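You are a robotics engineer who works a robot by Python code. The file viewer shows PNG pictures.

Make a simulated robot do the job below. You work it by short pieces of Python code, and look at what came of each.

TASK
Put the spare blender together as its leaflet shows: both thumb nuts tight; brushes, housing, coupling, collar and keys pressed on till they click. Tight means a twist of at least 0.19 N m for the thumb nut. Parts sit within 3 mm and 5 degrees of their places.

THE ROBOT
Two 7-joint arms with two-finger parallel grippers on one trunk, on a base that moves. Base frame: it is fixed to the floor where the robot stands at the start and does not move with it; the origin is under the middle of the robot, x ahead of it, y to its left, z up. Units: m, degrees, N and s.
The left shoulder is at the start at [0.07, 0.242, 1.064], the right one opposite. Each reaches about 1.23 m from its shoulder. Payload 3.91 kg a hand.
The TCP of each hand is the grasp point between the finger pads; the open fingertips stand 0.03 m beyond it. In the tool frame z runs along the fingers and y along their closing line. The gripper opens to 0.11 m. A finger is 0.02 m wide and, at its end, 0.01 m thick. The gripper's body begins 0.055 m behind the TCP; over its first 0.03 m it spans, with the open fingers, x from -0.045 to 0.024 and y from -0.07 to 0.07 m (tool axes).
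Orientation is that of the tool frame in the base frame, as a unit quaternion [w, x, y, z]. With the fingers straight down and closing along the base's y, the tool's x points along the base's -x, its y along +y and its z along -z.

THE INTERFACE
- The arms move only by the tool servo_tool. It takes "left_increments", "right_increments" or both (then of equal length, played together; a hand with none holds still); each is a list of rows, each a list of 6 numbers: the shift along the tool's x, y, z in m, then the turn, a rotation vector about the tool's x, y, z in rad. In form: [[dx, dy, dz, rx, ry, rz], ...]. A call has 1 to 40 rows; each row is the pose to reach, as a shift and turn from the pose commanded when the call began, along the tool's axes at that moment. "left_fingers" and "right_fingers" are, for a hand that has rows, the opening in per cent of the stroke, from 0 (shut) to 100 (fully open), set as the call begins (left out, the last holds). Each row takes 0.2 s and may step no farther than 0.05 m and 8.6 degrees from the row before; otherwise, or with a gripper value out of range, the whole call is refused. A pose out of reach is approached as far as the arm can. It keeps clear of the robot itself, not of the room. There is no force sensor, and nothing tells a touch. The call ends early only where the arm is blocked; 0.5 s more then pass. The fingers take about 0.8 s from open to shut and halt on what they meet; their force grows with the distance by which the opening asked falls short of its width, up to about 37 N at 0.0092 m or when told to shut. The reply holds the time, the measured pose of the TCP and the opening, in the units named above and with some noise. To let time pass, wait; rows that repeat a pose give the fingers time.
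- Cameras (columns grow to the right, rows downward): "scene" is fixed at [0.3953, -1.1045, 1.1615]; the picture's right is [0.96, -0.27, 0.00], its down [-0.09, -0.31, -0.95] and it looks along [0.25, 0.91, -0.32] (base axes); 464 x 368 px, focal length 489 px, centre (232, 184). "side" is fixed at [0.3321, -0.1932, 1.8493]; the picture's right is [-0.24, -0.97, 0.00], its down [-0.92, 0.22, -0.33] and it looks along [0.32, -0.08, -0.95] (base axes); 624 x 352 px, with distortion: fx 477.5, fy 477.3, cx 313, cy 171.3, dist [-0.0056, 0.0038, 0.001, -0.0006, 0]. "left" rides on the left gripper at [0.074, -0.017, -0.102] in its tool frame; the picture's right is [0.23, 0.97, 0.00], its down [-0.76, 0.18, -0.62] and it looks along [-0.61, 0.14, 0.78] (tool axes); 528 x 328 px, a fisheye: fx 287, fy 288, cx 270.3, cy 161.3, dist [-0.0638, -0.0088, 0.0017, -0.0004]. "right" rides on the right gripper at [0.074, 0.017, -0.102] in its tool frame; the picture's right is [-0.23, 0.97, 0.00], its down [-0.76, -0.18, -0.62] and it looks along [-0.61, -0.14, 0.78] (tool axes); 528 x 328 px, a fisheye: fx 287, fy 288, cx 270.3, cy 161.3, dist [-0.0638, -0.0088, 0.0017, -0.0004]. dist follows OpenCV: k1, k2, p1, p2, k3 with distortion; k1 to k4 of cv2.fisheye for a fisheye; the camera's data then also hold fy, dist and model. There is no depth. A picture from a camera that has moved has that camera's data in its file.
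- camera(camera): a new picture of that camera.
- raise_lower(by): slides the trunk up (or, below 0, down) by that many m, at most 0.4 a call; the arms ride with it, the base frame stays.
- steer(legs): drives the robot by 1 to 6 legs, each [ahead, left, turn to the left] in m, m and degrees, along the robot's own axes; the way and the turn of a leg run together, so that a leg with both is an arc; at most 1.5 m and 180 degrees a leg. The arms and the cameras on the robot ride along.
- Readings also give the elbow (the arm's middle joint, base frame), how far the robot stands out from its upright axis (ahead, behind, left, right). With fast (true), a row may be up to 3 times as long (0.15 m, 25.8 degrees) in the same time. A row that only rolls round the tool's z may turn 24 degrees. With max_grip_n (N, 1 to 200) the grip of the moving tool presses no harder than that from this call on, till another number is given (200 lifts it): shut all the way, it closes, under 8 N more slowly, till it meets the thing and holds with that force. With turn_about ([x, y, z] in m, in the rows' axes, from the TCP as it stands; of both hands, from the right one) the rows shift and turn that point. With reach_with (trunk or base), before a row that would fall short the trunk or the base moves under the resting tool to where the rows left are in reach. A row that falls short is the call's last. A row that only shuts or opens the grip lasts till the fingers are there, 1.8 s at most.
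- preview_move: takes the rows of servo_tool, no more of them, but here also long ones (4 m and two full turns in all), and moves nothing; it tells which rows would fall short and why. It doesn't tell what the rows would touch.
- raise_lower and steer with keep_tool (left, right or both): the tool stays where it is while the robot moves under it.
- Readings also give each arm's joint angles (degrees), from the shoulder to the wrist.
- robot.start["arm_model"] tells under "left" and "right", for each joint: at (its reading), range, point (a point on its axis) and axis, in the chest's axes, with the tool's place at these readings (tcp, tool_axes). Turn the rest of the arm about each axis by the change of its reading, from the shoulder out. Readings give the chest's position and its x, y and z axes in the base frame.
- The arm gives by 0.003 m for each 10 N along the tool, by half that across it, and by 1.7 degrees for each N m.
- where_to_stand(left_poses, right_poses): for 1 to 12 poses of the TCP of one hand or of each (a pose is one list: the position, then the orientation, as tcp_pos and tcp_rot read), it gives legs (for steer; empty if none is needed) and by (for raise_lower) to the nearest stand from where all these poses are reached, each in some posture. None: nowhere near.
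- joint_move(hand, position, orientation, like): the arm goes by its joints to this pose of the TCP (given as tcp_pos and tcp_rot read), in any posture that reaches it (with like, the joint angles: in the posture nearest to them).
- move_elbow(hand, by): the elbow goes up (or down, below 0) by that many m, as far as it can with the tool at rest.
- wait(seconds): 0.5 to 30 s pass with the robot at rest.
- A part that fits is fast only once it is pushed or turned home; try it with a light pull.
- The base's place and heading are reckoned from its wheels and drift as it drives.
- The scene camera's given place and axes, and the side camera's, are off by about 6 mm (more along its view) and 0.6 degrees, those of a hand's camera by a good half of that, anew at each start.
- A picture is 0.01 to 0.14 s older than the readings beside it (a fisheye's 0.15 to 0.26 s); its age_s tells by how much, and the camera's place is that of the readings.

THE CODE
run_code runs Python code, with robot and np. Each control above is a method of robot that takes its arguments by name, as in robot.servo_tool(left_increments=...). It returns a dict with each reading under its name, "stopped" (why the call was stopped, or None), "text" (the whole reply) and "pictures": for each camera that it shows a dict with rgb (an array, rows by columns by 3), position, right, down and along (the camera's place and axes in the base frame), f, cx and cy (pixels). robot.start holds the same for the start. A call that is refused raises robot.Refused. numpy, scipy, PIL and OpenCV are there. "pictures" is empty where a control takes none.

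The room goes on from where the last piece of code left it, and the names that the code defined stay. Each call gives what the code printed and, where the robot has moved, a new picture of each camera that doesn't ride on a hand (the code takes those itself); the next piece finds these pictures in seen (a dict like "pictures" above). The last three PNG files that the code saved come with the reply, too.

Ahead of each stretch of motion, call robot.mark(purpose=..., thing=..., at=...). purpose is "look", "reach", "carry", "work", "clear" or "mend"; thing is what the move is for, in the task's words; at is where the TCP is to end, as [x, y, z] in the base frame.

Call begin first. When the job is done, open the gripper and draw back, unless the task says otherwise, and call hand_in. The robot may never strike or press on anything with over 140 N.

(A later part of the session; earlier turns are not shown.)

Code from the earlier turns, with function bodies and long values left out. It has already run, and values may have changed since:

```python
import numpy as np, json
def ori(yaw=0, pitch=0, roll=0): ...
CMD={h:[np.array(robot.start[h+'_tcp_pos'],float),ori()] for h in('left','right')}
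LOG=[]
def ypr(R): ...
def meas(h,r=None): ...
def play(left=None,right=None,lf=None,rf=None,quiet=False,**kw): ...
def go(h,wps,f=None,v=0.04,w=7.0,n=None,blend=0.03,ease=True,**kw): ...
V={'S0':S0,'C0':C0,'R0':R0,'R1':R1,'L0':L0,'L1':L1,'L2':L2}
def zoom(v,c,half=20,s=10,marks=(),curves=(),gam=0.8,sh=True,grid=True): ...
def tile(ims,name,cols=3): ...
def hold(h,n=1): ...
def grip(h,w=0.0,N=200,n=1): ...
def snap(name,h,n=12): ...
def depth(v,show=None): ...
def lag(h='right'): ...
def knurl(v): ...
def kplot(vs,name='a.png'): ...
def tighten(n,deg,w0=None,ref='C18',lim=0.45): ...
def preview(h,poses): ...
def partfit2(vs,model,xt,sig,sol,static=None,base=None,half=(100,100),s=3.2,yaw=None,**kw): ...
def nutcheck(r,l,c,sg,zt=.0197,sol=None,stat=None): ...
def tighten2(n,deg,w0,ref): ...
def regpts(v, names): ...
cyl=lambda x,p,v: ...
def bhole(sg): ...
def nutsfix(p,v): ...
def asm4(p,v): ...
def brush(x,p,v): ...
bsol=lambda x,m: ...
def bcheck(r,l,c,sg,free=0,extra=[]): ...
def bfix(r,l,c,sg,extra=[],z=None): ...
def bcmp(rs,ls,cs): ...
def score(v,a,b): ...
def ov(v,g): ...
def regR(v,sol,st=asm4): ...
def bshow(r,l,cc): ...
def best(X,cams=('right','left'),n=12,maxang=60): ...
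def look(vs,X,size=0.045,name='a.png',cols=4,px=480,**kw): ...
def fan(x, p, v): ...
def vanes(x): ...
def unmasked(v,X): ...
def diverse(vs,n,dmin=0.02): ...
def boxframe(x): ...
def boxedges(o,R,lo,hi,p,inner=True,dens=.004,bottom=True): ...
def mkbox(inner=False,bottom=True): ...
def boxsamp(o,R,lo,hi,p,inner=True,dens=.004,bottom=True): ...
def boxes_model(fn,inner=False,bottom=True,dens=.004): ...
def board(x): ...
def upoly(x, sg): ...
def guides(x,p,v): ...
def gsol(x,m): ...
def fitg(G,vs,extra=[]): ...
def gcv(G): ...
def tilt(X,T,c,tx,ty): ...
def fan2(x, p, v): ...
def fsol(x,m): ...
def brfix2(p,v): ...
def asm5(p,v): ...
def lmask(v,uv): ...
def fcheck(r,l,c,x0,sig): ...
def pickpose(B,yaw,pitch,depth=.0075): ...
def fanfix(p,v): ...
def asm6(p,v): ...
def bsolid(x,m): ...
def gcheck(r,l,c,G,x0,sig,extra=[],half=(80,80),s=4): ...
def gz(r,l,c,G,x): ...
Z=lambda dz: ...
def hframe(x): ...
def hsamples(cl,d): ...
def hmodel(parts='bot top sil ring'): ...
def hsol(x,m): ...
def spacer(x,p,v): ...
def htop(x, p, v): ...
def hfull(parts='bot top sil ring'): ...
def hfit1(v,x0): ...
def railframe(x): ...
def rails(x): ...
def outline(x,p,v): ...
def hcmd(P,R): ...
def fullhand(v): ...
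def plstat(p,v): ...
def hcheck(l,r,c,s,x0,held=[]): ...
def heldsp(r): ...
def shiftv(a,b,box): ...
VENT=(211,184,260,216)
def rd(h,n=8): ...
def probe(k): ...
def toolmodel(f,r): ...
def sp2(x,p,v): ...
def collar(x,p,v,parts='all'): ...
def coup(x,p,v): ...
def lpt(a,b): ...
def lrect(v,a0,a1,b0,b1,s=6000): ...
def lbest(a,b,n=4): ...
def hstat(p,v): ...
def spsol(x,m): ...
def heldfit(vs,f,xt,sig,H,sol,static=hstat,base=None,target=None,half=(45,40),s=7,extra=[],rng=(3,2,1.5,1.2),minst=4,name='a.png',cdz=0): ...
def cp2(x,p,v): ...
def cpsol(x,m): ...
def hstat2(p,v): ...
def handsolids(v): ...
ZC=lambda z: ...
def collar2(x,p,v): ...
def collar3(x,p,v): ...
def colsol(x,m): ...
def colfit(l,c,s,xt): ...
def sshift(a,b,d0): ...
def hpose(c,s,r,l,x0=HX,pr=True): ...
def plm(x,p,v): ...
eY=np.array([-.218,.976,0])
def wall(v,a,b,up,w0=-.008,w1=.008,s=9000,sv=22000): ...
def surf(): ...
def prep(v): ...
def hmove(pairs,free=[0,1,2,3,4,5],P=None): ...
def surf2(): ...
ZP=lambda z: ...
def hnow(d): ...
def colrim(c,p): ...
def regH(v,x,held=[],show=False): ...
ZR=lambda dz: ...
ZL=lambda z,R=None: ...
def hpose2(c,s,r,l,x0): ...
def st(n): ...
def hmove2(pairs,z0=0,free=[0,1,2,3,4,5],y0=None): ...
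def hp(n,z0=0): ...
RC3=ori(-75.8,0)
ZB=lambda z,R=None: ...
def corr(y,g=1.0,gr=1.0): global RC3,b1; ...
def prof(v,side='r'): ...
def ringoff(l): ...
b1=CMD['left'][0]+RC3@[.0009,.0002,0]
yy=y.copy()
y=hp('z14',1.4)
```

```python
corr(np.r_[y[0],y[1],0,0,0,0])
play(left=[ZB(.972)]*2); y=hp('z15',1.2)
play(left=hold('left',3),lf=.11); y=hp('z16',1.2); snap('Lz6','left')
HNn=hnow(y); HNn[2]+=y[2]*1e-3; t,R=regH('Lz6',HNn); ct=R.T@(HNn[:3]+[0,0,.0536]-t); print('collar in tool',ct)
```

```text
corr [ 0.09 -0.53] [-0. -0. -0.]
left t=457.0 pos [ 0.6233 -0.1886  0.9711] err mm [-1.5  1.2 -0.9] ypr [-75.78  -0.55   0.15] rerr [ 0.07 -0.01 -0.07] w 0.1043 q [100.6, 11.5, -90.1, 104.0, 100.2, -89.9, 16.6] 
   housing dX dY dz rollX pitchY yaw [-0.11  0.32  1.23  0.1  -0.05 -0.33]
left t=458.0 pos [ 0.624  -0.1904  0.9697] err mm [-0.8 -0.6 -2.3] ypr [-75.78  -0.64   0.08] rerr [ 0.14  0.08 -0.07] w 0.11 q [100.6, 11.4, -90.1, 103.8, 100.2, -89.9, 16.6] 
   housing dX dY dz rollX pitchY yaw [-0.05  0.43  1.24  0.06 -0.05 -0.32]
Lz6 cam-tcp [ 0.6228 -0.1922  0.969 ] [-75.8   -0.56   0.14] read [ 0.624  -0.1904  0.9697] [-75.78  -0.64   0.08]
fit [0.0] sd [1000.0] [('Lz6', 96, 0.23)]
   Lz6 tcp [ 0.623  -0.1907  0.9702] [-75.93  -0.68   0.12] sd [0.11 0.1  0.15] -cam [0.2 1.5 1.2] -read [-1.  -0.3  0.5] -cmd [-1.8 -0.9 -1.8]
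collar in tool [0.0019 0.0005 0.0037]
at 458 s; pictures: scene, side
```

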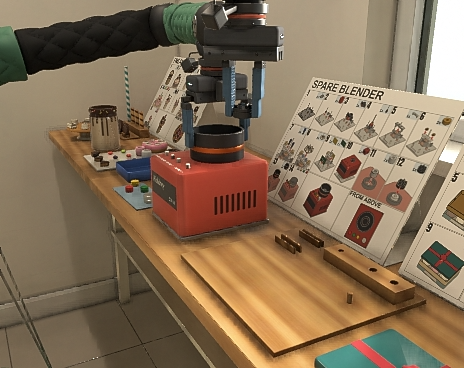

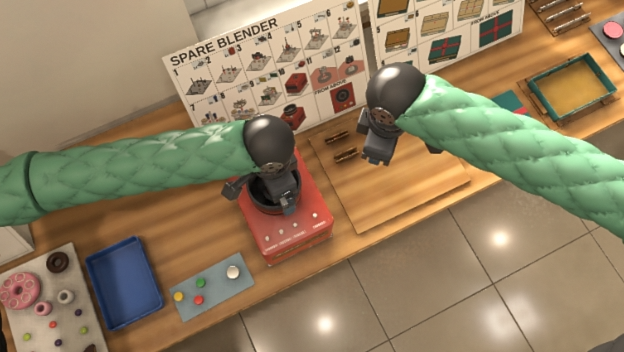

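```python
b1=b1+eY*.0014; RC3=ori(-76.5,0)
robot.mark(purpose='work',thing='housing',at=[b1[0],b1[1],.943])
play(left=[ZB(z) for z in(.968,.961,.954,.949,.947)]); y=hp('z17',1.2)
for k,zs in enumerate(((.9445,.9435),(.942,.9405),(.938,.935)),18):
    play(left=[ZB(z) for z in zs]); y=hp('z%d'%k,max(0,y[2]-.4))
snap('Lz7','left'); print(hmove([('C102','Cz20')],[0,1,5]))
tile([zoom('Lz7',(264,164),(264,164),1.8),zoom('Cz20',(216,140),(66,41),7.2)],'a.png',2)
```

```text
left t=459.4 pos [ 0.6224 -0.1869  0.9454] err mm [-2.1  1.6 -1.6] ypr [-76.19  -0.07   0.09] rerr [ 0.09 -0.07  0.31] w 0.11 q [98.9, 11.7, -91.1, 104.8, 98.0, -88.4, 16.6] 
   housing dX dY dz rollX pitchY yaw [ 0.    0.52  1.23  0.09 -0.08 -0.31]
left t=460.4 pos [ 0.6243 -0.1881  0.9419] err mm [-0.2  0.4 -1.6] ypr [-76.19  -0.     0.  ] rerr [0.   0.   0.31] w 0.11 q [98.7, 11.8, -91.1, 104.7, 97.8, -88.3, 16.4] 
   housing dX dY dz rollX pitchY yaw [ 0.07  0.56  0.09  0.09 -0.07 -0.29]
left t=461.1 pos [ 0.624  -0.1881  0.9419] err mm [-0.5  0.4  1.4] ypr [-76.19  -0.     0.  ] rerr [0.   0.   0.31] w 0.1099 q [98.6, 11.8, -91.1, 104.7, 97.8, -88.3, 16.4] 
   housing dX dY dz rollX pitchY yaw [ 0.07  0.16  0.17  0.08 -0.06 -0.28]
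left t=462.0 pos [ 0.624  -0.1881  0.9419] err mm [-0.5  0.4  6.9] ypr [-76.19  -0.     0.  ] rerr [0.   0.   0.31] w 0.1099 q [98.9, 11.8, -91.6, 104.6, 98.0, -87.9, 16.3] 
   housing dX dY dz rollX pitchY yaw [ 0.09  0.19  0.15  0.09 -0.06 -0.29]
Lz7 cam-tcp [ 0.6218 -0.1893  0.9418] [-76.34  -0.05  -0.07] read [ 0.624  -0.1881  0.9419] [-76.19  -0.     0.  ]
(array([ 0.07,  0.18,  0.  ,  0.  ,  0.  , -0.29]), 0.0516)
at 462 s; pictures: scene, side, a.png
```

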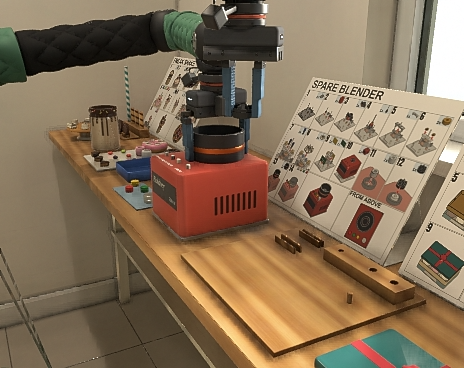

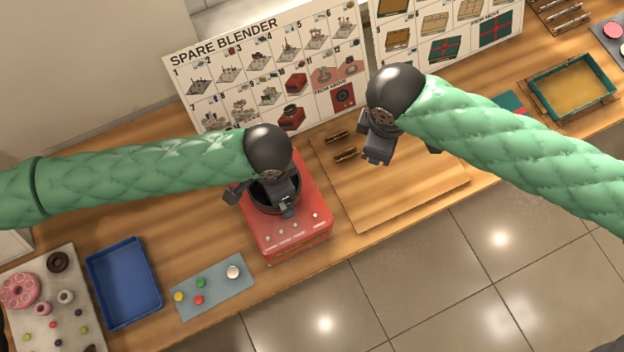

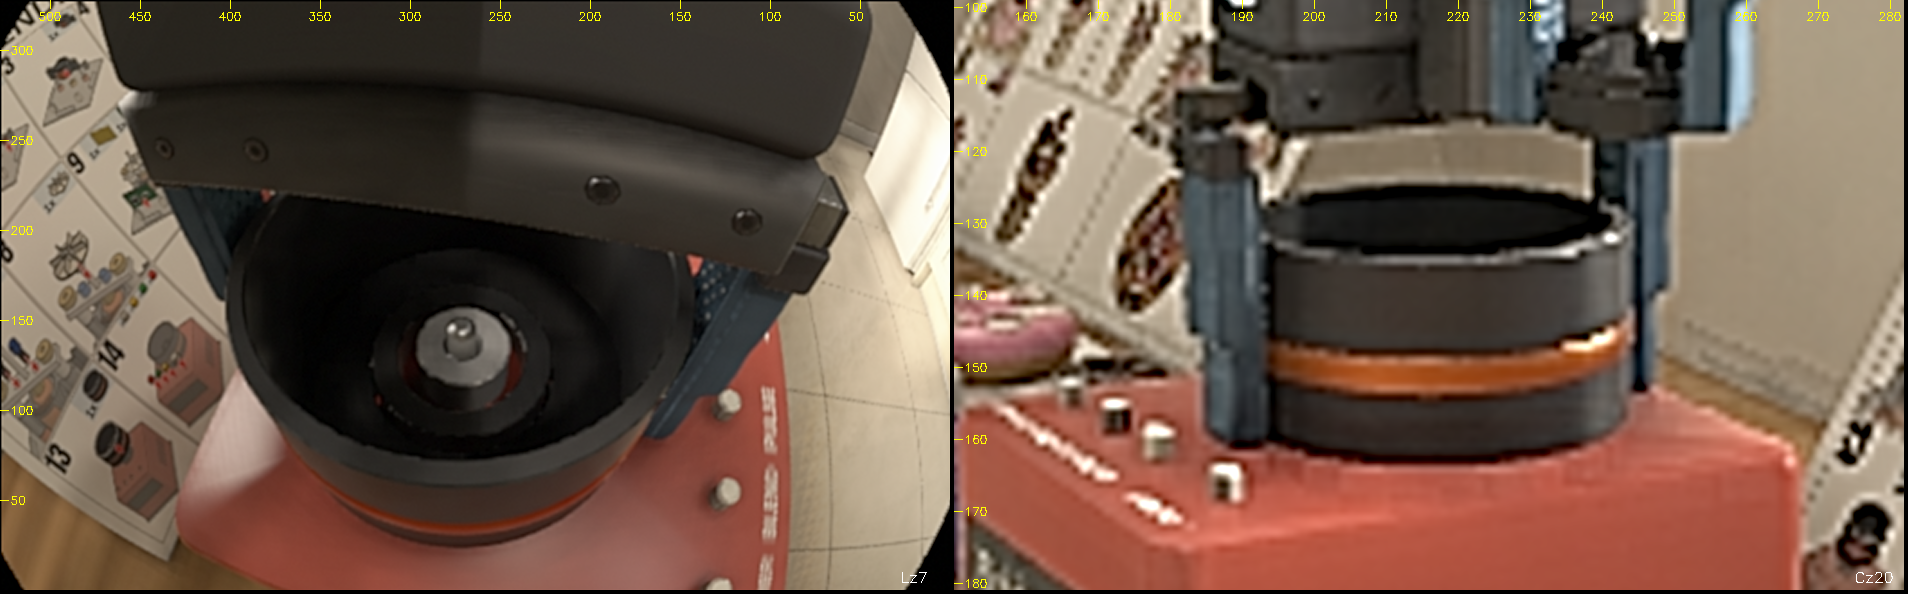

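```python
import inspect
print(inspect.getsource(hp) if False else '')
print(CMD)
r=hp('n1',0.9117) if False else None
import sys
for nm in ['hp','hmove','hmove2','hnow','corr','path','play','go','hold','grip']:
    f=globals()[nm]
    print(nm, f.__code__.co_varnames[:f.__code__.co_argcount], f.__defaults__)
print(meas('left'),meas('right'))
```

```text
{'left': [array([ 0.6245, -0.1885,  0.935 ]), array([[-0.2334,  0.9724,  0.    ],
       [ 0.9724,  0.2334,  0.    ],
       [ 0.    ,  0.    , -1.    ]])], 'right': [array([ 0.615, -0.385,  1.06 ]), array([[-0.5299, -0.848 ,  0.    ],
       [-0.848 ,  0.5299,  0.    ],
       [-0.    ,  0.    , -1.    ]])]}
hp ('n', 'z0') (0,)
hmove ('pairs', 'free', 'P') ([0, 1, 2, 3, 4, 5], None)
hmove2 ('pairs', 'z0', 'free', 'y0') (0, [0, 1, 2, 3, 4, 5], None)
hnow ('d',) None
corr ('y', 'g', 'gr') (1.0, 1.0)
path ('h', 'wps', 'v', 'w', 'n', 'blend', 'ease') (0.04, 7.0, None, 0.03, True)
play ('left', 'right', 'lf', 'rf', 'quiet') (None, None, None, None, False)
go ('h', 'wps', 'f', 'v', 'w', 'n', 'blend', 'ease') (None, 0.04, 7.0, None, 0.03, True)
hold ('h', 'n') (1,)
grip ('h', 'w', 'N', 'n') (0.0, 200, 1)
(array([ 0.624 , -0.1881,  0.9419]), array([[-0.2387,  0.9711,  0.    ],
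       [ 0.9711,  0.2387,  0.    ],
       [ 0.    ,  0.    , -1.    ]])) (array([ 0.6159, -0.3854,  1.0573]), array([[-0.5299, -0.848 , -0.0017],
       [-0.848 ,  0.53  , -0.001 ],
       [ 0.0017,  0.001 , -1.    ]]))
at 462 s; pictures: none, as the robot has not moved
```

```python
hp('C_a',0)
robot.mark(purpose='work',thing='housing',at=[b1[0],b1[1],0.942])
go('left',[ZB(.931)],v=0.003)
hp('C_b',0)
robot.mark(purpose='clear',thing='housing',at=[b1[0],b1[1],0.95])
go('left',[ZB(.950)],v=0.02,ease=False)
hp('C_c',0)
```

```text
housing dX dY dz rollX pitchY yaw [ 0.09  0.19  0.15  0.09 -0.06 -0.28]
left t=462.5 pos [ 0.624  -0.1881  0.9419] err mm [-0.5  0.4 10.9] ypr [-76.19  -0.     0.  ] rerr [0.   0.   0.31] w 0.1099 q [98.8, 11.7, -91.6, 104.5, 98.0, -87.9, 16.2] 
   housing dX dY dz rollX pitchY yaw [ 0.08  0.18  0.18  0.11 -0.06 -0.29]
left t=463.2 pos [ 0.6231 -0.1874  0.949 ] err mm [-1.4  1.1 -1. ] ypr [-76.19  -0.16   0.02] rerr [0.16 0.02 0.31] w 0.11 q [99.2, 11.8, -91.0, 104.8, 98.4, -88.5, 16.5] 
   housing dX dY dz rollX pitchY yaw [ 0.1   0.21  0.21  0.12 -0.07 -0.28]
at 463 s; pictures: scene, side
```

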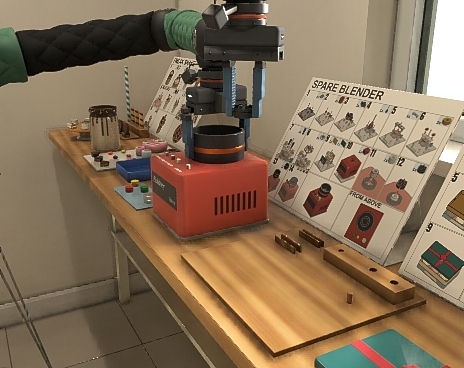

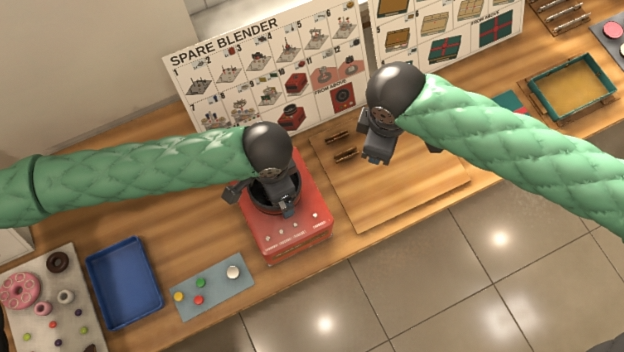

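```python
robot.mark(purpose='work',thing='housing',at=[b1[0],b1[1],0.95])
grip('left',0.0,1,4)
hp('C_d',0)
p0=np.array([b1[0],b1[1],.950])
go('left',[(p0-0.003*np.array(eY),RC3)],v=0.001)
hp('C_e',0)
```

```text
left t=464.5 pos [ 0.6234 -0.1879  0.9482] err mm [-1.1  0.6 -1.8] ypr [-76.35  -0.25  -0.05] rerr [0.23 0.11 0.15] w 0.1051 q [99.2, 11.7, -91.0, 104.6, 98.5, -88.5, 16.4] 
   housing dX dY dz rollX pitchY yaw [ 0.06  0.17  0.19  0.08 -0.05 -0.28]
left t=465.9 pos [ 0.6237 -0.1912  0.9503] err mm [-1.4  0.2  0.3] ypr [-76.19  -0.32   0.04] rerr [0.32 0.04 0.31] w 0.105 q [99.2, 11.4, -91.0, 104.2, 98.5, -88.7, 16.4] 
   housing dX dY dz rollX pitchY yaw [ 0.22 -0.37  0.09  0.13 -0.07 -0.42]
at 466 s; pictures: scene, side
```

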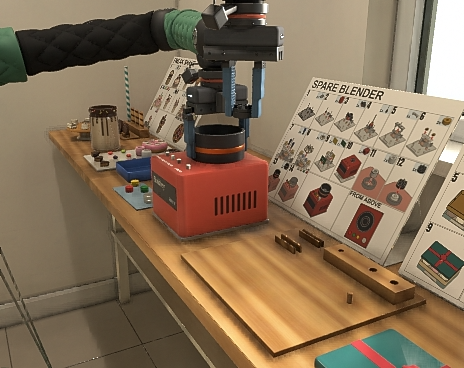

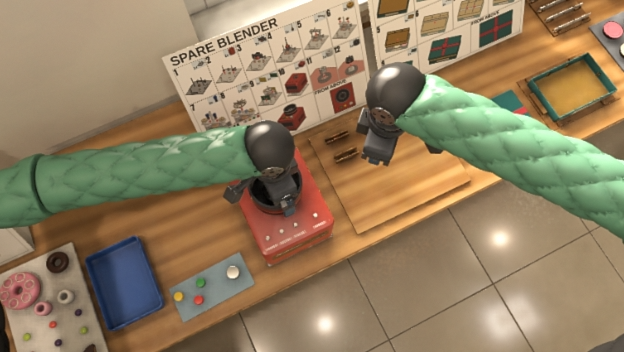

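```python
robot.mark(purpose='clear',thing='housing',at=[b1[0],b1[1],0.95])
grip('left',0.11,200,2)
hp('C_f',0)
```

```text
left t=466.7 pos [ 0.6245 -0.1911  0.948 ] err mm [-0.6  0.3 -2. ] ypr [-76.35  -0.04  -0.32] rerr [-0.04  0.32  0.15] w 0.1101 q [99.0, 11.5, -90.9, 104.2, 98.6, -88.5, 16.3] 
   housing dX dY dz rollX pitchY yaw [ 0.3  -0.16  0.17  0.23 -0.11 -0.4 ]
at 467 s; pictures: scene, side
```

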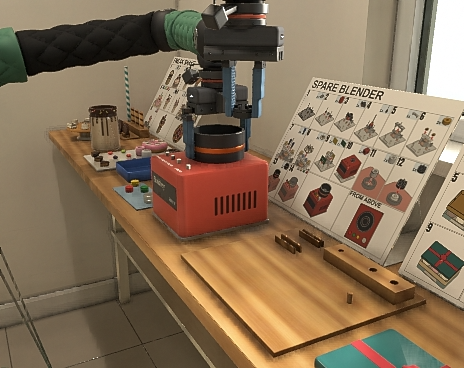

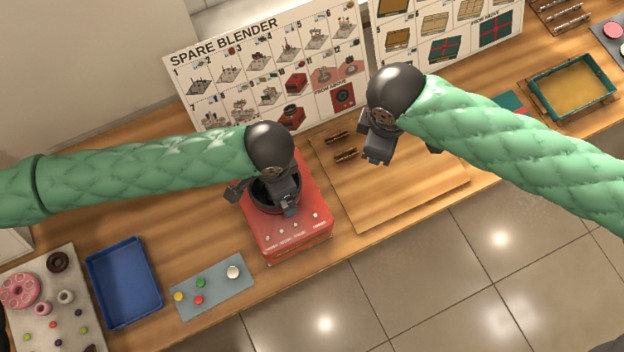

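```python
import dis
print([k for k in V.keys()][-60:])
for n in ['C_a','C_b','C_c','C_d','C_e','C_f']:
    try:
        print(n, shiftv('C102','C'+n,VENT), hmove([('C102','C'+n)],[0,1,5]), hmove2([('C102','C'+n),('S17','S'+n)],0,[0,1,5]))
    except Exception as e: print(n,e)
```

```text
['Sz0', 'Cz1', 'Sz1', 'Cz2', 'Sz2', 'Cz3', 'Sz3', 'Cz4', 'Sz4', 'Cz5', 'Sz5', 'Cz6', 'Sz6', 'Cz7', 'Sz7', 'Cz8', 'Sz8', 'Lz1', 'Cz9', 'Sz9', 'Lz2', 'Cz10', 'Sz10', 'Lz3', 'Cz11', 'Sz11', 'Cz12', 'Sz12', 'Lz4', 'Cz13', 'Sz13', 'Lz5', 'Cz14', 'Sz14', 'Cz15', 'Sz15', 'Cz16', 'Sz16', 'Lz6', 'Cz17', 'Sz17', 'Cz18', 'Sz18', 'Cz19', 'Sz19', 'Cz20', 'Sz20', 'Lz7', 'CC_a', 'SC_a', 'CC_b', 'SC_b', 'CC_c', 'SC_c', 'CC_d', 'SC_d', 'CC_e', 'SC_e', 'CC_f', 'SC_f']
C_a [-0.1935  0.0237] (array([ 0.07,  0.18,  0.  ,  0.  ,  0.  , -0.29]), 0.0516) [ 0.05  0.13  0.    0.    0.   -0.29]
C_b [-0.1859  0.0223] (array([ 0.09,  0.18,  0.  ,  0.  ,  0.  , -0.3 ]), 0.0548) [ 0.05  0.1   0.    0.    0.   -0.3 ]
C_c [-0.2158 -0.0065] (array([ 0.1 ,  0.22,  0.  ,  0.  ,  0.  , -0.29]), 0.0536) [ 0.05  0.13  0.    0.    0.   -0.29]
C_d [-0.194   0.0197] (array([ 0.09,  0.25,  0.  ,  0.  ,  0.  , -0.28]), 0.0482) [ 0.05  0.15  0.    0.    0.   -0.28]
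C_e [-0.0506  0.2077] (array([ 0.09, -0.61,  0.  ,  0.  ,  0.  , -0.42]), 0.0934) [ 0.1  -0.62  0.    0.    0.   -0.44]
C_f [-0.0484  0.2185] (array([ 0.12, -0.56,  0.  ,  0.  ,  0.  , -0.42]), 0.0617) [ 0.13 -0.58  0.    0.    0.   -0.43]
at 467 s; pictures: none, as the robot has not moved
```

```python
ks=list(V.keys())
print(len(ks)); print(ks[ks.index('C85')-5:] if 'C85' in ks else ks[-400:])
v=V['Cz20']; print(type(v), {k:(type(x).__name__) for k,x in v.items()} if isinstance(v,dict) else dir(v))
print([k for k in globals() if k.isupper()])
```

```text
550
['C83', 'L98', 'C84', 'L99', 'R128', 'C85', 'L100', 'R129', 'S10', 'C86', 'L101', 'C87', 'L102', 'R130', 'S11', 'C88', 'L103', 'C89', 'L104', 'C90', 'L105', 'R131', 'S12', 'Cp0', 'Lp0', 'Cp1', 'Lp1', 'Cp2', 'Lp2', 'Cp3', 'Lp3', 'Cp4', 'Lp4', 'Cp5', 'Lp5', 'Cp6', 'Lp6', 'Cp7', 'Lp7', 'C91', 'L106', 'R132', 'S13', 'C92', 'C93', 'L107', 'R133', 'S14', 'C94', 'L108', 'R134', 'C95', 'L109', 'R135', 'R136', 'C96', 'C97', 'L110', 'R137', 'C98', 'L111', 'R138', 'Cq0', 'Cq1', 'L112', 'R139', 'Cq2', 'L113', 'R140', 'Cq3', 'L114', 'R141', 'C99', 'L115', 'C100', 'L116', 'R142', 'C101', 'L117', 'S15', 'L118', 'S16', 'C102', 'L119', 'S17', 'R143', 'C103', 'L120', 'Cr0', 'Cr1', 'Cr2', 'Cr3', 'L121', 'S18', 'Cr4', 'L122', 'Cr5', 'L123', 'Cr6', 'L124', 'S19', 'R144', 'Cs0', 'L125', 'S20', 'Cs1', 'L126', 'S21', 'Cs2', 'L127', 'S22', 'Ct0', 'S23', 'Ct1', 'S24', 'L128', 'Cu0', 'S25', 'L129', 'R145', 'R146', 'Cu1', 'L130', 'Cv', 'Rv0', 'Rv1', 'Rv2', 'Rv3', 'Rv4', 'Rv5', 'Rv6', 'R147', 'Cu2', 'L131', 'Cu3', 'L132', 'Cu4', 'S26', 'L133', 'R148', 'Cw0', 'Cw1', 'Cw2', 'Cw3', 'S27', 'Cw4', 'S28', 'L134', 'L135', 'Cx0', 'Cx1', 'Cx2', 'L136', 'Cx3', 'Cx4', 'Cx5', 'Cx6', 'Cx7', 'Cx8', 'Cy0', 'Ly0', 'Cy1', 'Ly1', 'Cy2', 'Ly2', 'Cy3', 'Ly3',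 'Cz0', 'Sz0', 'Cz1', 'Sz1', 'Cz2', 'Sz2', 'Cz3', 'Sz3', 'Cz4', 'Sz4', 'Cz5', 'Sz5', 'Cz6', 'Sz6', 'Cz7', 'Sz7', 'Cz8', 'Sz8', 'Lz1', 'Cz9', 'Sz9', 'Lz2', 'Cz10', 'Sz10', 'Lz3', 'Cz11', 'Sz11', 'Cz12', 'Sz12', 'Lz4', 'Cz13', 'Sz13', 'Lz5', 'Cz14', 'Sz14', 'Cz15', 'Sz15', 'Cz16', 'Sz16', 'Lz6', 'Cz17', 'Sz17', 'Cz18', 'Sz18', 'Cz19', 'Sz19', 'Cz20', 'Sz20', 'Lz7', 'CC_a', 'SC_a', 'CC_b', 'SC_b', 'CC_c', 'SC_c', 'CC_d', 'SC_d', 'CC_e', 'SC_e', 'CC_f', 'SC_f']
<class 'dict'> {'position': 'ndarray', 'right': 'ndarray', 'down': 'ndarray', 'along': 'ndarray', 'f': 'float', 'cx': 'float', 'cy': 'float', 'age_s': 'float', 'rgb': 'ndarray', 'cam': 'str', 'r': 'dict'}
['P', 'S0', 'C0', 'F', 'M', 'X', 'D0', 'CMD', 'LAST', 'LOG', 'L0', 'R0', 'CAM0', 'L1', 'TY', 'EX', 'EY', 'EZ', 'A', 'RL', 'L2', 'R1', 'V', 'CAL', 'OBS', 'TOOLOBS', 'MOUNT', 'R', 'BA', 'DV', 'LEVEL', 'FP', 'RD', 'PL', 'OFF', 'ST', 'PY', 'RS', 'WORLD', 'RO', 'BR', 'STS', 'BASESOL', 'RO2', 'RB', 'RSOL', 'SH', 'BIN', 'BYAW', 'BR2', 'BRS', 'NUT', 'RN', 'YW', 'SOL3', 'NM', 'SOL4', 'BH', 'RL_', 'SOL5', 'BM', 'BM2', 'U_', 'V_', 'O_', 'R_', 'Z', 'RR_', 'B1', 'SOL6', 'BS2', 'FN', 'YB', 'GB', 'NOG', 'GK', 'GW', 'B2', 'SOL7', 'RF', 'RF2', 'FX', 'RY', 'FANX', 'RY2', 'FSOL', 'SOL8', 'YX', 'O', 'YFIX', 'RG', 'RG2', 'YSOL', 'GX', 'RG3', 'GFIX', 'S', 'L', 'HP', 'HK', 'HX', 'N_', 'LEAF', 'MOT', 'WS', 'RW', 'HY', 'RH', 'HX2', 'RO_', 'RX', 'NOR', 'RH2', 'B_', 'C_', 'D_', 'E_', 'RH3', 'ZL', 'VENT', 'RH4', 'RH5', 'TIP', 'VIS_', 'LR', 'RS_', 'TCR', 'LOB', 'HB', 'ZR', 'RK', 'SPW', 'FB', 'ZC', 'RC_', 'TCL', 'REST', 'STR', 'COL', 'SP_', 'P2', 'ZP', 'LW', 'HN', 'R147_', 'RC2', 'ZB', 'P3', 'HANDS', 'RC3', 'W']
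at 467 s; pictures: none, as the robot has not moved
```

```python
print(V['Cz20']['r'].keys())
print(type(LOG),len(LOG), LOG[-3:] if isinstance(LOG,list) else '')
```

```text
dict_keys(['stopped', 'text', 'taken'])
<class 'list'> 331 [('left', 464.5, array([ 0.6245, -0.1885,  0.95  ]), array([[-0.2334,  0.9724,  0.    ],
       [ 0.9724,  0.2334,  0.    ],
       [ 0.    ,  0.    , -1.    ]]), array([ 0.6234, -0.1879,  0.9482]), array([[-0.2359,  0.9718, -0.0019],
       [ 0.9718,  0.2359,  0.004 ],
       [ 0.0044, -0.0009, -1.    ]])), ('left', 465.9, array([ 0.6251, -0.1914,  0.95  ]), array([[-0.2334,  0.9724,  0.    ],
       [ 0.9724,  0.2334,  0.    ],
       [ 0.    ,  0.    , -1.    ]]), array([ 0.6237, -0.1912,  0.9503]), array([[-0.2387,  0.9711, -0.0007],
       [ 0.9711,  0.2387,  0.0056],
       [ 0.0056,  0.0007, -1.    ]])), ('left', 466.7, array([ 0.6251, -0.1914,  0.95  ]), array([[-0.2334,  0.9724,  0.    ],
       [ 0.9724,  0.2334,  0.    ],
       [ 0.    ,  0.    , -1.    ]]), array([ 0.6245, -0.1911,  0.948 ]), array([[-0.2359,  0.9718, -0.0056],
       [ 0.9718,  0.2359, -0.0007],
       [ 0.0007, -0.0056, -1.    ]]))]
at 467 s; pictures: none, as the robot has not moved
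```

```python
print(V['Cz20']['r']['taken'], V['Cz20']['r']['text'][:300])
def tv(n):
    t=V[n]['r'].get('taken')
    return t
ev=[]
for n in ks:
    if n[0]=='C':
        try: ev.append((n,tv(n)))
        except Exception as e: pass
print(ev[-100:])
```

```text
taken
[('C79', ''), ('C80', ''), ('C81', ''), ('C82', ''), ('C83', ''), ('C84', ''), ('C85', ''), ('C86', ''), ('C87', ''), ('C88', ''), ('C89', ''), ('C90', ''), ('Cp0', ''), ('Cp1', ''), ('Cp2', ''), ('Cp3', ''), ('Cp4', ''), ('Cp5', ''), ('Cp6', ''), ('Cp7', ''), ('C91', ''), ('C92', ''), ('C93', ''), ('C94', ''), ('C95', ''), ('C96', ''), ('C97', ''), ('C98', ''), ('Cq0', ''), ('Cq1', ''), ('Cq2', ''), ('Cq3', ''), ('C99', ''), ('C100', ''), ('C101', ''), ('C102', ''), ('C103', ''), ('Cr0', ''), ('Cr1', ''), ('Cr2', ''), ('Cr3', ''), ('Cr4', ''), ('Cr5', ''), ('Cr6', ''), ('Cs0', ''), ('Cs1', ''), ('Cs2', ''), ('Ct0', ''), ('Ct1', ''), ('Cu0', ''), ('Cu1', ''), ('Cv', ''), ('Cu2', ''), ('Cu3', ''), ('Cu4', ''), ('Cw0', ''), ('Cw1', ''), ('Cw2', ''), ('Cw3', ''), ('Cw4', ''), ('Cx0', ''), ('Cx1', ''), ('Cx2', ''), ('Cx3', ''), ('Cx4', ''), ('Cx5', ''), ('Cx6', ''), ('Cx7', ''), ('Cx8', ''), ('Cy0', ''), ('Cy1', ''), ('Cy2', ''), ('Cy3', ''), ('Cz0', ''), ('Cz1', ''), ('Cz2', ''), ('Cz3', ''), ('Cz4', ''), ('Cz5', ''), ('Cz6', ''), ('Cz7', ''), ('Cz8', ''), ('Cz9', ''), ('Cz10', ''), ('Cz11', ''), ('Cz12', ''), ('Cz13', ''), ('Cz14', ''), ('Cz15', ''), ('Cz16', ''), ('Cz17', ''), ('Cz18', ''), ('Cz19', ''), ('Cz20', ''), ('CC_a', ''), ('CC_b', ''), ('CC_c', ''), ('CC_d', ''), ('CC_e', ''), ('CC_f', '')]
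at 467 s; pictures: none, as the robot has not moved
```

```python
i0=[i for i,l in enumerate(LOG) if l[2][2]>0.9 and l[1]>300][0]
for l in LOG[-135:]:
    h,t,pc,Rc,pm,Rm=l
    print(h[0],t,np.round(pc,4),np.round((pm-pc)*1e3,1),np.round(ypr(Rm),1))
```

```text
.  -3. ] [-76.9  -0.2   0.3]
l 348.8 [ 0.6236 -0.1883  0.9525] [-0.3 -0.3 -2.4] [-76.9   0.    0.2]
l 349.7 [ 0.6236 -0.1883  0.9525] [ 0.2  0.1 -2.1] [-76.9   0.4  -0.1]
l 351.2 [ 0.6236 -0.1883  0.927 ] [ 0.1  0.  15.5] [-76.9   0.2  -0. ]
l 353.1 [ 0.6236 -0.1883  0.951 ] [-1.  -0.7 -1.2] [-76.8   0.2   0.5]
l 354.6 [ 0.6236 -0.1883  0.987 ] [-0.4  0.2 -1.7] [-76.8   0.1   0.6]
l 356.6 [ 0.6234 -0.1884  0.949 ] [ 0.7 -0.4 -1.9] [-76.9   0.4   0.3]
l 357.3 [ 0.6234 -0.1884  0.9475] [ 0.3  0.6 -1. ] [-76.9   0.3   0.4]
l 357.8 [ 0.6234 -0.1884  0.946 ] [0.6 0.7 0.1] [-76.9   0.3   0.2]
l 358.1 [ 0.6234 -0.1884  0.9445] [-0.2 -0.3  1.4] [-76.9   0.3   0.1]
l 358.5 [ 0.6234 -0.1884  0.943 ] [-0.4  0.2  0.3] [-76.9   0.3   0.1]
l 358.9 [ 0.6234 -0.1884  0.941 ] [-0.4  0.2  2.3] [-76.9   0.3   0.1]
l 359.5 [ 0.6234 -0.1884  0.938 ] [-0.4  0.2  5.3] [-76.9   0.2   0.1]
l 360.0 [ 0.6234 -0.1884  0.932 ] [-0.5  0.3 11.1] [-77.1   0.7   0.2]
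l 361.6 [ 0.6229 -0.1839  0.9941] [-0.7 -0.  -2.4] [-76.9   0.7   0.1]
l 364.5 [ 0.608 -0.033  0.962] [-1.7  1.8 -0.8] [-76.9  32.9   0.2]
r 364.5 [ 0.6226 -0.1877  0.9849] [ 1.3  0.3 -1.4] [58.   0.2  0. ]
r 365.9 [ 0.6233 -0.1879  0.9714] [ 1.9  0.2 -1.1] [57.9  0.1  0.1]
r 366.9 [ 0.6233 -0.1879  0.9561] [ 1.4 -1.  -1.6] [57.9  0.2  0. ]
r 367.9 [ 0.6233 -0.1879  0.9561] [ 0.1  0.1 -0.7] [57.9  0.2  0. ]
r 370.9 [ 0.6379 -0.5646  0.8242] [-1.1 -2.  -1.7] [48.9 -0.1 -0.2]
r 372.0 [ 0.6379 -0.5646  0.8242] [ 0.4 -0.5 -2.4] [48.9 -0.  -0.1]
r 375.4 [ 0.6236 -0.1875  0.9787] [ 0.4 -0.4 -2.4] [58.2  0.1 -0.1]
r 376.7 [ 0.6226 -0.1882  0.9667] [1.2 0.1 0.7] [58.1 -0.   0. ]
r 377.1 [ 0.6226 -0.1882  0.9647] [1.3 0.9 1.3] [58.1 -0.   0. ]
r 377.8 [ 0.6226 -0.1882  0.9627] [1.3 0.1 1.9] [58.1 -0.   0. ]
r 378.4 [ 0.6226 -0.1882  0.9587] [1.1 0.8 4.6] [58.1 -0.2 -0. ]
r 379.2 [ 0.6226 -0.1882  0.9527] [1.5 0.7 5.7] [58.2 -0.1 -0.1]
r 380.9 [ 0.6219 -0.1893  0.984 ] [ 2.3  0.7 -2.4] [58.2 -0.   0. ]
r 383.2 [ 0.6219 -0.1893  0.962 ] [ 0.5  0.2 14.8] [58.2  0.1 -0.2]
r 384.4 [ 0.6219 -0.1938  1.0011] [ 1.7  0.3 -0.8] [58.2 -0.1  0.1]
l 386.6 [ 0.6099 -0.0278  0.873 ] [-1.5  0.5 -2. ] [-76.9   0.1  -0.3]
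r 386.6 [ 0.6  -0.47  1.09] [ 1.4 -0.7  0.1] [44.8 -0.1  0. ]
l 388.2 [ 0.6094 -0.0261  0.843 ] [-0.8  2.  -0.4] [-76.9  -0.   -0.2]
l 389.3 [ 0.6094 -0.0261  0.843 ] [-2.   0.2 -2.7] [-76.9  -0.1  -0.2]
l 392.6 [ 0.624  -0.1892  0.9897] [-1.1 -0.5 -2.3] [-76.9  -0.1  -0.1]
l 394.1 [ 0.6242 -0.189   0.9777] [ 1.1  0.3 -2. ] [-76.9  -0.2  -0.1]
l 394.7 [ 0.6234 -0.189   0.9742] [ 0.7  0.4 -0.9] [-76.9  -0.1  -0.1]
l 395.2 [ 0.6234 -0.189   0.9722] [0.4 0.7 0.4] [-76.9  -0.   -0.3]
l 395.6 [ 0.6234 -0.189   0.9702] [0.4 0.7 2.4] [-76.9  -0.   -0.3]
l 396.1 [ 0.6234 -0.189   0.9637] [0.4 0.7 8.9] [-76.9  -0.1  -0.2]
l 396.9 [ 0.6234 -0.189   0.9727] [ 0.3  0.3 -0.3] [-76.9  -0.   -0.2]
l 397.8 [ 0.6234 -0.189   0.9727] [-0.2 -0.6  0.3] [-76.9   0.1   0.1]
l 399.1 [ 0.6234 -0.189   0.9787] [-0.6 -0.1 -3.1] [-76.8  -0.    0. ]
l 400.6 [ 0.6234 -0.189   0.9787] [-0.6 -0.2 -2.6] [-76.8  -0.1  -0.1]
l 402.0 [ 0.6234 -0.189   0.9787] [-0.5 -1.4 -2.2] [-76.7  -0.3  -0.1]
l 403.2 [ 0.6227 -0.1861  0.9787] [-0.7 -0.6 -2.9] [-76.7  -0.    0. ]
l 404.3 [ 0.6227 -0.1861  0.9787] [-0.2  0.8 -1.7] [-76.9  -0.1  -0.2]
l 405.2 [ 0.6232 -0.1888  1.003 ] [-0.5  0.  -2.6] [-76.9  -0.1  -0.2]
l 406.8 [ 0.6232 -0.1888  0.9935] [ 0.4 -0.4  3.6] [-76.8   0.    0.2]
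l 407.5 [ 0.6232 -0.1888  0.9865] [ 0.3 -0.4 10.6] [-76.8   0.1   0.1]
l 410.5 [ 0.6   -0.035  1.045] [-2.4 -0.6 -1.6] [-76.7  17.9  -0. ]
r 410.5 [ 0.6219 -0.1893  0.9826] [ 0.8  1.  -1.5] [58.1 -0.3  0. ]
r 411.7 [ 0.6217 -0.189   0.9607] [ 1.9  0.7 -1.9] [57.9 -0.2 -0. ]
r 412.5 [ 0.6217 -0.189   0.9607] [ 1.8 -0.8 -2.6] [57.9 -0.1  0.2]
r 413.0 [ 0.6217 -0.189   0.9627] [ 0.1 -0.7 -2.6] [57.9 -0.   0.2]
r 413.5 [ 0.6217 -0.189   0.9647] [ 1.4 -1.8 -2.9] [57.9 -0.   0.2]
r 414.1 [ 0.6217 -0.189   0.9667] [ 2.5 -1.2 -4.4] [57.9 -0.1  0.2]
r 414.7 [ 0.6217 -0.189   0.9687] [ 0.2 -0.5 -4. ] [57.9 -0.   0.2]
r 416.0 [ 0.6217 -0.189   0.9707] [ 1.2 -0.8 -2. ] [57.9 -0.1  0.1]
r 416.5 [ 0.6217 -0.189   0.9727] [ 0.7  0.9 -2.1] [57.9 -0.1  0.2]
r 417.1 [ 0.6217 -0.189   0.9752] [ 0.3 -0.7 -2.2] [57.9 -0.1  0.1]
l 419.9 [ 0.623  -0.1887  1.004 ] [-0.3 -0.3 -2.7] [-76.9  -0.   -0.2]
r 419.9 [ 0.615 -0.385  1.06 ] [ 0.7 -0.7 -1.6] [57.9 -0.1  0.1]
l 421.5 [ 0.6232 -0.1883  0.975 ] [-0.5  0.7 -2.1] [-76.9  -0.   -0.2]
l 422.5 [ 0.6232 -0.1883  0.975 ] [ 0.1 -1.  -1. ] [-76.9  -0.1  -0.1]
l 423.4 [ 0.6232 -0.1883  0.978 ] [-1.7 -0.  -2.6] [-76.9  -0.2   0. ]
l 424.0 [ 0.6232 -0.1883  0.981 ] [-0.5 -0.1 -3.7] [-76.9  -0.1  -0.1]
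l 425.4 [ 0.6232 -0.1883  0.998 ] [-0.5  1.  -1.5] [-76.2  -0.2   0. ]
l 426.9 [ 0.623  -0.1886  0.978 ] [ 0.  -0.1 -1. ] [-76.2  -0.2   0. ]
l 427.6 [ 0.623  -0.1886  0.9745] [ 0.1 -0.4 -0.1] [-76.2  -0.3  -0.1]
l 428.2 [ 0.623  -0.1886  0.9725] [ 0.3 -0.2  1.4] [-76.2  -0.2  -0.1]
l 428.9 [ 0.623  -0.1886  0.967 ] [-0.7  0.5  6.6] [-76.2  -0.2  -0.1]
l 430.0 [ 0.623  -0.1886  0.9705] [ 0.9  0.8 -1.2] [-76.2  -0.2  -0.1]
l 430.4 [ 0.6238 -0.1884  0.9735] [ 0.8  1.7 -1.6] [-76.4  -0.2  -0.1]
l 431.8 [ 0.6238 -0.1884  0.9735] [ 0.6  1.7 -1.2] [-76.4  -0.2   0.1]
l 432.3 [ 0.6245 -0.1878  0.9735] [-0.   1.4 -1.2] [-76.4  -0.1   0.2]
l 432.8 [ 0.6252 -0.1872  0.9735] [-0.9  0.5 -1.9] [-76.4  -0.1   0.2]
l 433.3 [ 0.6247 -0.1883  0.9735] [-0.4  1.5 -1.9] [-76.4  -0.1   0.2]
l 433.8 [ 0.6243 -0.1891  0.9735] [-0.7  1.2 -0.4] [-76.4  -0.2   0.3]
l 434.5 [ 0.6243 -0.1891  0.9735] [-1.   0.8 -0.4] [-76.4  -0.2   0.3]
l 435.0 [ 0.6243 -0.1891  0.9715] [-1.   0.9  1.6] [-76.4  -0.2   0.3]
l 435.5 [ 0.6243 -0.1891  0.9695] [-1.   0.9  3.5] [-76.4  -0.2   0.3]
l 436.0 [ 0.6243 -0.1891  0.9665] [-1.   0.9  6.5] [-76.4  -0.2   0.3]
l 436.6 [ 0.6243 -0.1891  0.9735] [-0.9  0.9 -0.4] [-76.4  -0.2   0.3]
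l 437.1 [ 0.6243 -0.1891  0.9755] [-0.6  1.  -2.4] [-76.4  -0.2   0.1]
l 437.7 [ 0.6243 -0.1891  0.9765] [-0.4  1.2 -4. ] [-76.4  -0.4   0.3]
l 438.0 [ 0.6243 -0.1891  0.9775] [-0.8  0.1 -4.6] [-76.4  -0.4   0.3]
l 438.7 [ 0.6243 -0.1891  0.9785] [-1.5 -0.4 -4.5] [-76.4  -0.4   0.3]
l 440.3 [ 0.6243 -0.1891  0.997 ] [-0.9  0.5 -1.7] [-75.9  -0.1   0.1]
l 442.4 [ 0.6244 -0.1886  0.9776] [-0.7  0.5 -2. ] [-75.8  -0.4  -0. ]
l 443.3 [ 0.6243 -0.1888  0.9748] [-1.3  0.5 -0.9] [-75.3  -0.4   0.1]
l 443.8 [ 0.6246 -0.1884  0.9745] [-1.2  0.4 -0.7] [-75.3  -0.4   0.1]
l 444.5 [ 0.6246 -0.1884  0.973 ] [-1.7  0.3  0.3] [-75.2  -0.3   0.2]
l 445.3 [ 0.6246 -0.1884  0.9715] [-1.6  0.4  1.4] [-75.2  -0.3   0. ]
l 445.8 [ 0.6246 -0.1884  0.97  ] [-1.   0.6  1.5] [-75.2  -0.2   0.3]
l 446.7 [ 0.6246 -0.1884  0.97  ] [-0.9  0.6  1.5] [-75.2  -0.2   0.3]
l 447.2 [ 0.6248 -0.1893  0.971 ] [-1.1  1.5  0.5] [-75.2  -0.4   0.3]
l 447.7 [ 0.625  -0.1901  0.971 ] [-1.7  0.5  0.2] [-75.2  -0.4   0.3]
l 448.7 [ 0.625  -0.1901  0.971 ] [-1.   1.2 -0.5] [-75.2  -0.4   0.1]
l 450.5 [ 0.6249 -0.1892  0.973 ] [-0.3  0.3 -1.3] [-75.3  -0.5   0.1]
l 453.1 [ 0.6249 -0.1892  1.0095] [ 0.3 -0.5 -1.4] [-75.4  -0.3   0.4]
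l 455.0 [ 0.6245 -0.189   0.986 ] [-0.1  0.4 -2.4] [-75.3  -0.6   0.2]
l 456.5 [ 0.6246 -0.1893  0.972 ] [-1.9  0.  -1.7] [-75.9  -0.5   0.2]
l 457.0 [ 0.6248 -0.1898  0.972 ] [-1.5  1.2 -0.9] [-75.8  -0.6   0.2]
l 458.0 [ 0.6248 -0.1898  0.972 ] [-0.8 -0.6 -2.3] [-75.8  -0.6   0.1]
l 459.4 [ 0.6245 -0.1885  0.947 ] [-2.1  1.6 -1.6] [-76.2  -0.1   0.1]
l 460.4 [ 0.6245 -0.1885  0.9435] [-0.2  0.4 -1.6] [-76.2  -0.    0. ]
l 461.1 [ 0.6245 -0.1885  0.9405] [-0.5  0.4  1.4] [-76.2  -0.    0. ]
l 462.0 [ 0.6245 -0.1885  0.935 ] [-0.5  0.4  6.9] [-76.2  -0.    0. ]
l 462.5 [ 0.6245 -0.1885  0.931 ] [-0.5  0.4 10.9] [-76.2  -0.    0. ]
l 463.2 [ 0.6245 -0.1885  0.95  ] [-1.4  1.1 -1. ] [-76.2  -0.2   0. ]
l 464.5 [ 0.6245 -0.1885  0.95  ] [-1.1  0.6 -1.8] [-76.4  -0.3  -0.1]
l 465.9 [ 0.6251 -0.1914  0.95  ] [-1.4  0.2  0.3] [-76.2  -0.3   0. ]
l 466.7 [ 0.6251 -0.1914  0.95  ] [-0.6  0.3 -2. ] [-76.4  -0.   -0.3]
at 467 s; pictures: none, as the robot has not moved
```

```python
cs=[n for n in ks if n[0]=='C']
cs=cs[cs.index('C79'):]
for n in cs:
    try:
        s=shiftv('C102',n,VENT)
        print(n,np.round(s,2),np.round(hmove([('C102',n)],[0,1,2,5])[0],2))
    except Exception as e: print(n,'x',e)
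```

```text
C79 x OpenCV(4.12.0) /io/opencv/modules/video/src/ecc.cpp:589: error: (-7:Iterations do not converge) The algorithm stopped before its convergence. The correlation is going to be minimized. Images may be uncorrelated or non-overlapped in function 'findTransformECC'

C80 x 'numpy.ndarray' object is not callable
C81 x 'numpy.ndarray' object is not callable
C82 x 'numpy.ndarray' object is not callable
C83 x 'numpy.ndarray' object is not callable
C84 x 'numpy.ndarray' object is not callable
C85 x 'numpy.ndarray' object is not callable
C86 x 'numpy.ndarray' object is not callable
C87 x 'numpy.ndarray' object is not callable
C88 x 'numpy.ndarray' object is not callable
C89 x 'numpy.ndarray' object is not callable
C90 x OpenCV(4.12.0) /io/opencv/modules/video/src/ecc.cpp:589: error: (-7:Iterations do not converge) The algorithm stopped before its convergence. The correlation is going to be minimized. Images may be uncorrelated or non-overlapped in function 'findTransformECC'

Cp0 x 'numpy.ndarray' object is not callable
Cp1 x 'numpy.ndarray' object is not callable
Cp2 x 'numpy.ndarray' object is not callable
Cp3 x 'numpy.ndarray' object is not callable
Cp4 x 'numpy.ndarray' object is not callable
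Cp5 x 'numpy.ndarray' object is not callable
Cp6 x 'numpy.ndarray' object is not callable
Cp7 x 'numpy.ndarray' object is not callable
C91 x 'numpy.ndarray' object is not callable
C92 x 'numpy.ndarray' object is not callable
C93 x 'numpy.ndarray' object is not callable
C94 x 'numpy.ndarray' object is not callable
C95 x 'numpy.ndarray' object is not callable
C96 x 'numpy.ndarray' object is not callable
C97 x 'numpy.ndarray' object is not callable
C98 x 'numpy.ndarray' object is not callable
Cq0 x 'numpy.ndarray' object is not callable
Cq1 x 'numpy.ndarray' object is not callable
Cq2 x 'numpy.ndarray' object is not callable
Cq3 x 'numpy.ndarray' object is not callable
C99 x 'numpy.ndarray' object is not callable
C100 x 'numpy.ndarray' object is not callable
C101 x 'numpy.ndarray' object is not callable
C102 x 'numpy.ndarray' object is not callable
C103 x 'numpy.ndarray' object is not callable
Cr0 x 'numpy.ndarray' object is not callable
Cr1 x 'numpy.ndarray' object is not callable
Cr2 x 'numpy.ndarray' object is not callable
Cr3 x 'numpy.ndarray' object is not callable
Cr4 x 'numpy.ndarray' object is not callable
Cr5 x 'numpy.ndarray' object is not callable
Cr6 x 'numpy.ndarray' object is not callable
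Cs0 x 'numpy.ndarray' object is not callable
Cs1 x 'numpy.ndarray' object is not callable
Cs2 x 'numpy.ndarray' object is not callable
Ct0 x 'numpy.ndarray' object is not callable
Ct1 x 'numpy.ndarray' object is not callable
Cu0 x 'numpy.ndarray' object is not callable
Cu1 x 'numpy.ndarray' object is not callable
Cv x 'numpy.ndarray' object is not callable
Cu2 x 'numpy.ndarray' object is not callable
Cu3 x 'numpy.ndarray' object is not callable
Cu4 x OpenCV(4.12.0) /io/opencv/modules/video/src/ecc.cpp:589: error: (-7:Iterations do not converge) The algorithm stopped before its convergence. The correlation is going to be minimized. Images may be uncorrelated or non-overlapped in function 'findTransformECC'

Cw0 x 'numpy.ndarray' object is not callable
Cw1 x 'numpy.ndarray' object is not callable
Cw2 x 'numpy.ndarray' object is not callable
Cw3 x 'numpy.ndarray' object is not callable
Cw4 x 'numpy.ndarray' object is not callable
Cx0 x 'numpy.ndarray' object is not callable
Cx1 x 'numpy.ndarray' object is not callable
Cx2 x 'numpy.ndarray' object is not callable
Cx3 x 'numpy.ndarray' object is not callable
Cx4 x 'numpy.ndarray' object is not callable
Cx5 x 'numpy.ndarray' object is not callable
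Cx6 x 'numpy.ndarray' object is not callable
Cx7 x 'numpy.ndarray' object is not callable
Cx8 x 'numpy.ndarray' object is not callable
Cy0 x 'numpy.ndarray' object is not callable
Cy1 x 'numpy.ndarray' object is not callable
Cy2 x 'numpy.ndarray' object is not callable
Cy3 x 'numpy.ndarray' object is not callable
Cz0 x 'numpy.ndarray' object is not callable
Cz1 x 'numpy.ndarray' object is not callable
Cz2 x 'numpy.ndarray' object is not callable
Cz3 x 'numpy.ndarray' object is not callable
Cz4 x 'numpy.ndarray' object is not callable
Cz5 x 'numpy.ndarray' object is not callable
Cz6 x 'numpy.ndarray' object is not callable
Cz7 x 'numpy.ndarray' object is not callable
Cz8 x 'numpy.ndarray' object is not callable
Cz9 x 'numpy.ndarray' object is not callable
Cz10 x 'numpy.ndarray' object is not callable
Cz11 x 'numpy.ndarray' object is not callable
Cz12 x OpenCV(4.12.0) /io/opencv/modules/video/src/ecc.cpp:589: error: (-7:Iterations do not converge) The algorithm stopped before its convergence. The correlation is going to be minimized. Images may be uncorrelated or non-overlapped in function 'findTransformECC'

Cz13 x 'numpy.ndarray' object is not callable
Cz14 x 'numpy.ndarray' object is not callable
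Cz15 x 'numpy.ndarray' object is not callable
Cz16 x 'numpy.ndarray' object is not callable
Cz17 x 'numpy.ndarray' object is not callable
Cz18 x 'numpy.ndarray' object is not callable
Cz19 x 'numpy.ndarray' object is not callable
Cz20 x 'numpy.ndarray' object is not callable
CC_a x 'numpy.ndarray' object is not callable
CC_b x 'numpy.ndarray' object is not callable
CC_c x 'numpy.ndarray' object is not callable
CC_d x 'numpy.ndarray' object is not callable
CC_e x 'numpy.ndarray' object is not callable
CC_f x 'numpy.ndarray' object is not callable
at 467 s; pictures: none, as the robot has not moved
```

```python
import types
def names(c):
    s=set(c.co_names)
    for k in c.co_consts:
        if isinstance(k,types.CodeType): s|=names(k)
    return s
for nm in ['Rm','Rc','pm','pc','h','t','l','cs','ev','tv','i0','v','ks','n','s','r','f','p0']:
    us=[k for k,f_ in list(globals().items()) if isinstance(f_,types.FunctionType) and nm in names(f_.__code__)]
    print(nm,us)
dis.dis(hframe)
```

```text
Rm []
Rc ['ray', 'proj', 'cal', 'toolpose0']
pm []
pc []
h []
t []
l []
cs []
ev []
tv []
i0 []
v []
ks []
n []
s []
r []
f []
p0 []
  3           RESUME                   0

  4           LOAD_GLOBAL              0 (np)
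              LOAD_ATTR                3 (array + NULL|self)
              LOAD_FAST                0 (x)
              LOAD_CONST               0 (None)
              LOAD_CONST               1 (3)
              BINARY_SLICE
              CALL                     1
              LOAD_GLOBAL              4 (Rot)
              LOAD_ATTR                7 (from_rotvec + NULL|self)
              LOAD_FAST                0 (x)
              LOAD_CONST               2 (5)
              BINARY_SUBSCR
              UNARY_NEGATIVE
              LOAD_FAST                0 (x)
              LOAD_CONST               3 (4)
              BINARY_SUBSCR
              LOAD_CONST               4 (0)
              BUILD_LIST               3
              CALL                     1
              LOAD_ATTR                9 (as_matrix + NULL|self)
              CALL                     0
              LOAD_GLOBAL              4 (Rot)
              LOAD_ATTR               11 (from_euler + NULL|self)
              LOAD_CONST               5 ('z')
              LOAD_FAST                0 (x)
              LOAD_CONST               1 (3)
              BINARY_SUBSCR
              CALL                     2
              LOAD_ATTR                9 (as_matrix + NULL|self)
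              CALL                     0
              BINARY_OP                4 (@)
              BUILD_TUPLE              2
              RETURN_VALUE
at 467 s; pictures: none, as the robot has not moved
```

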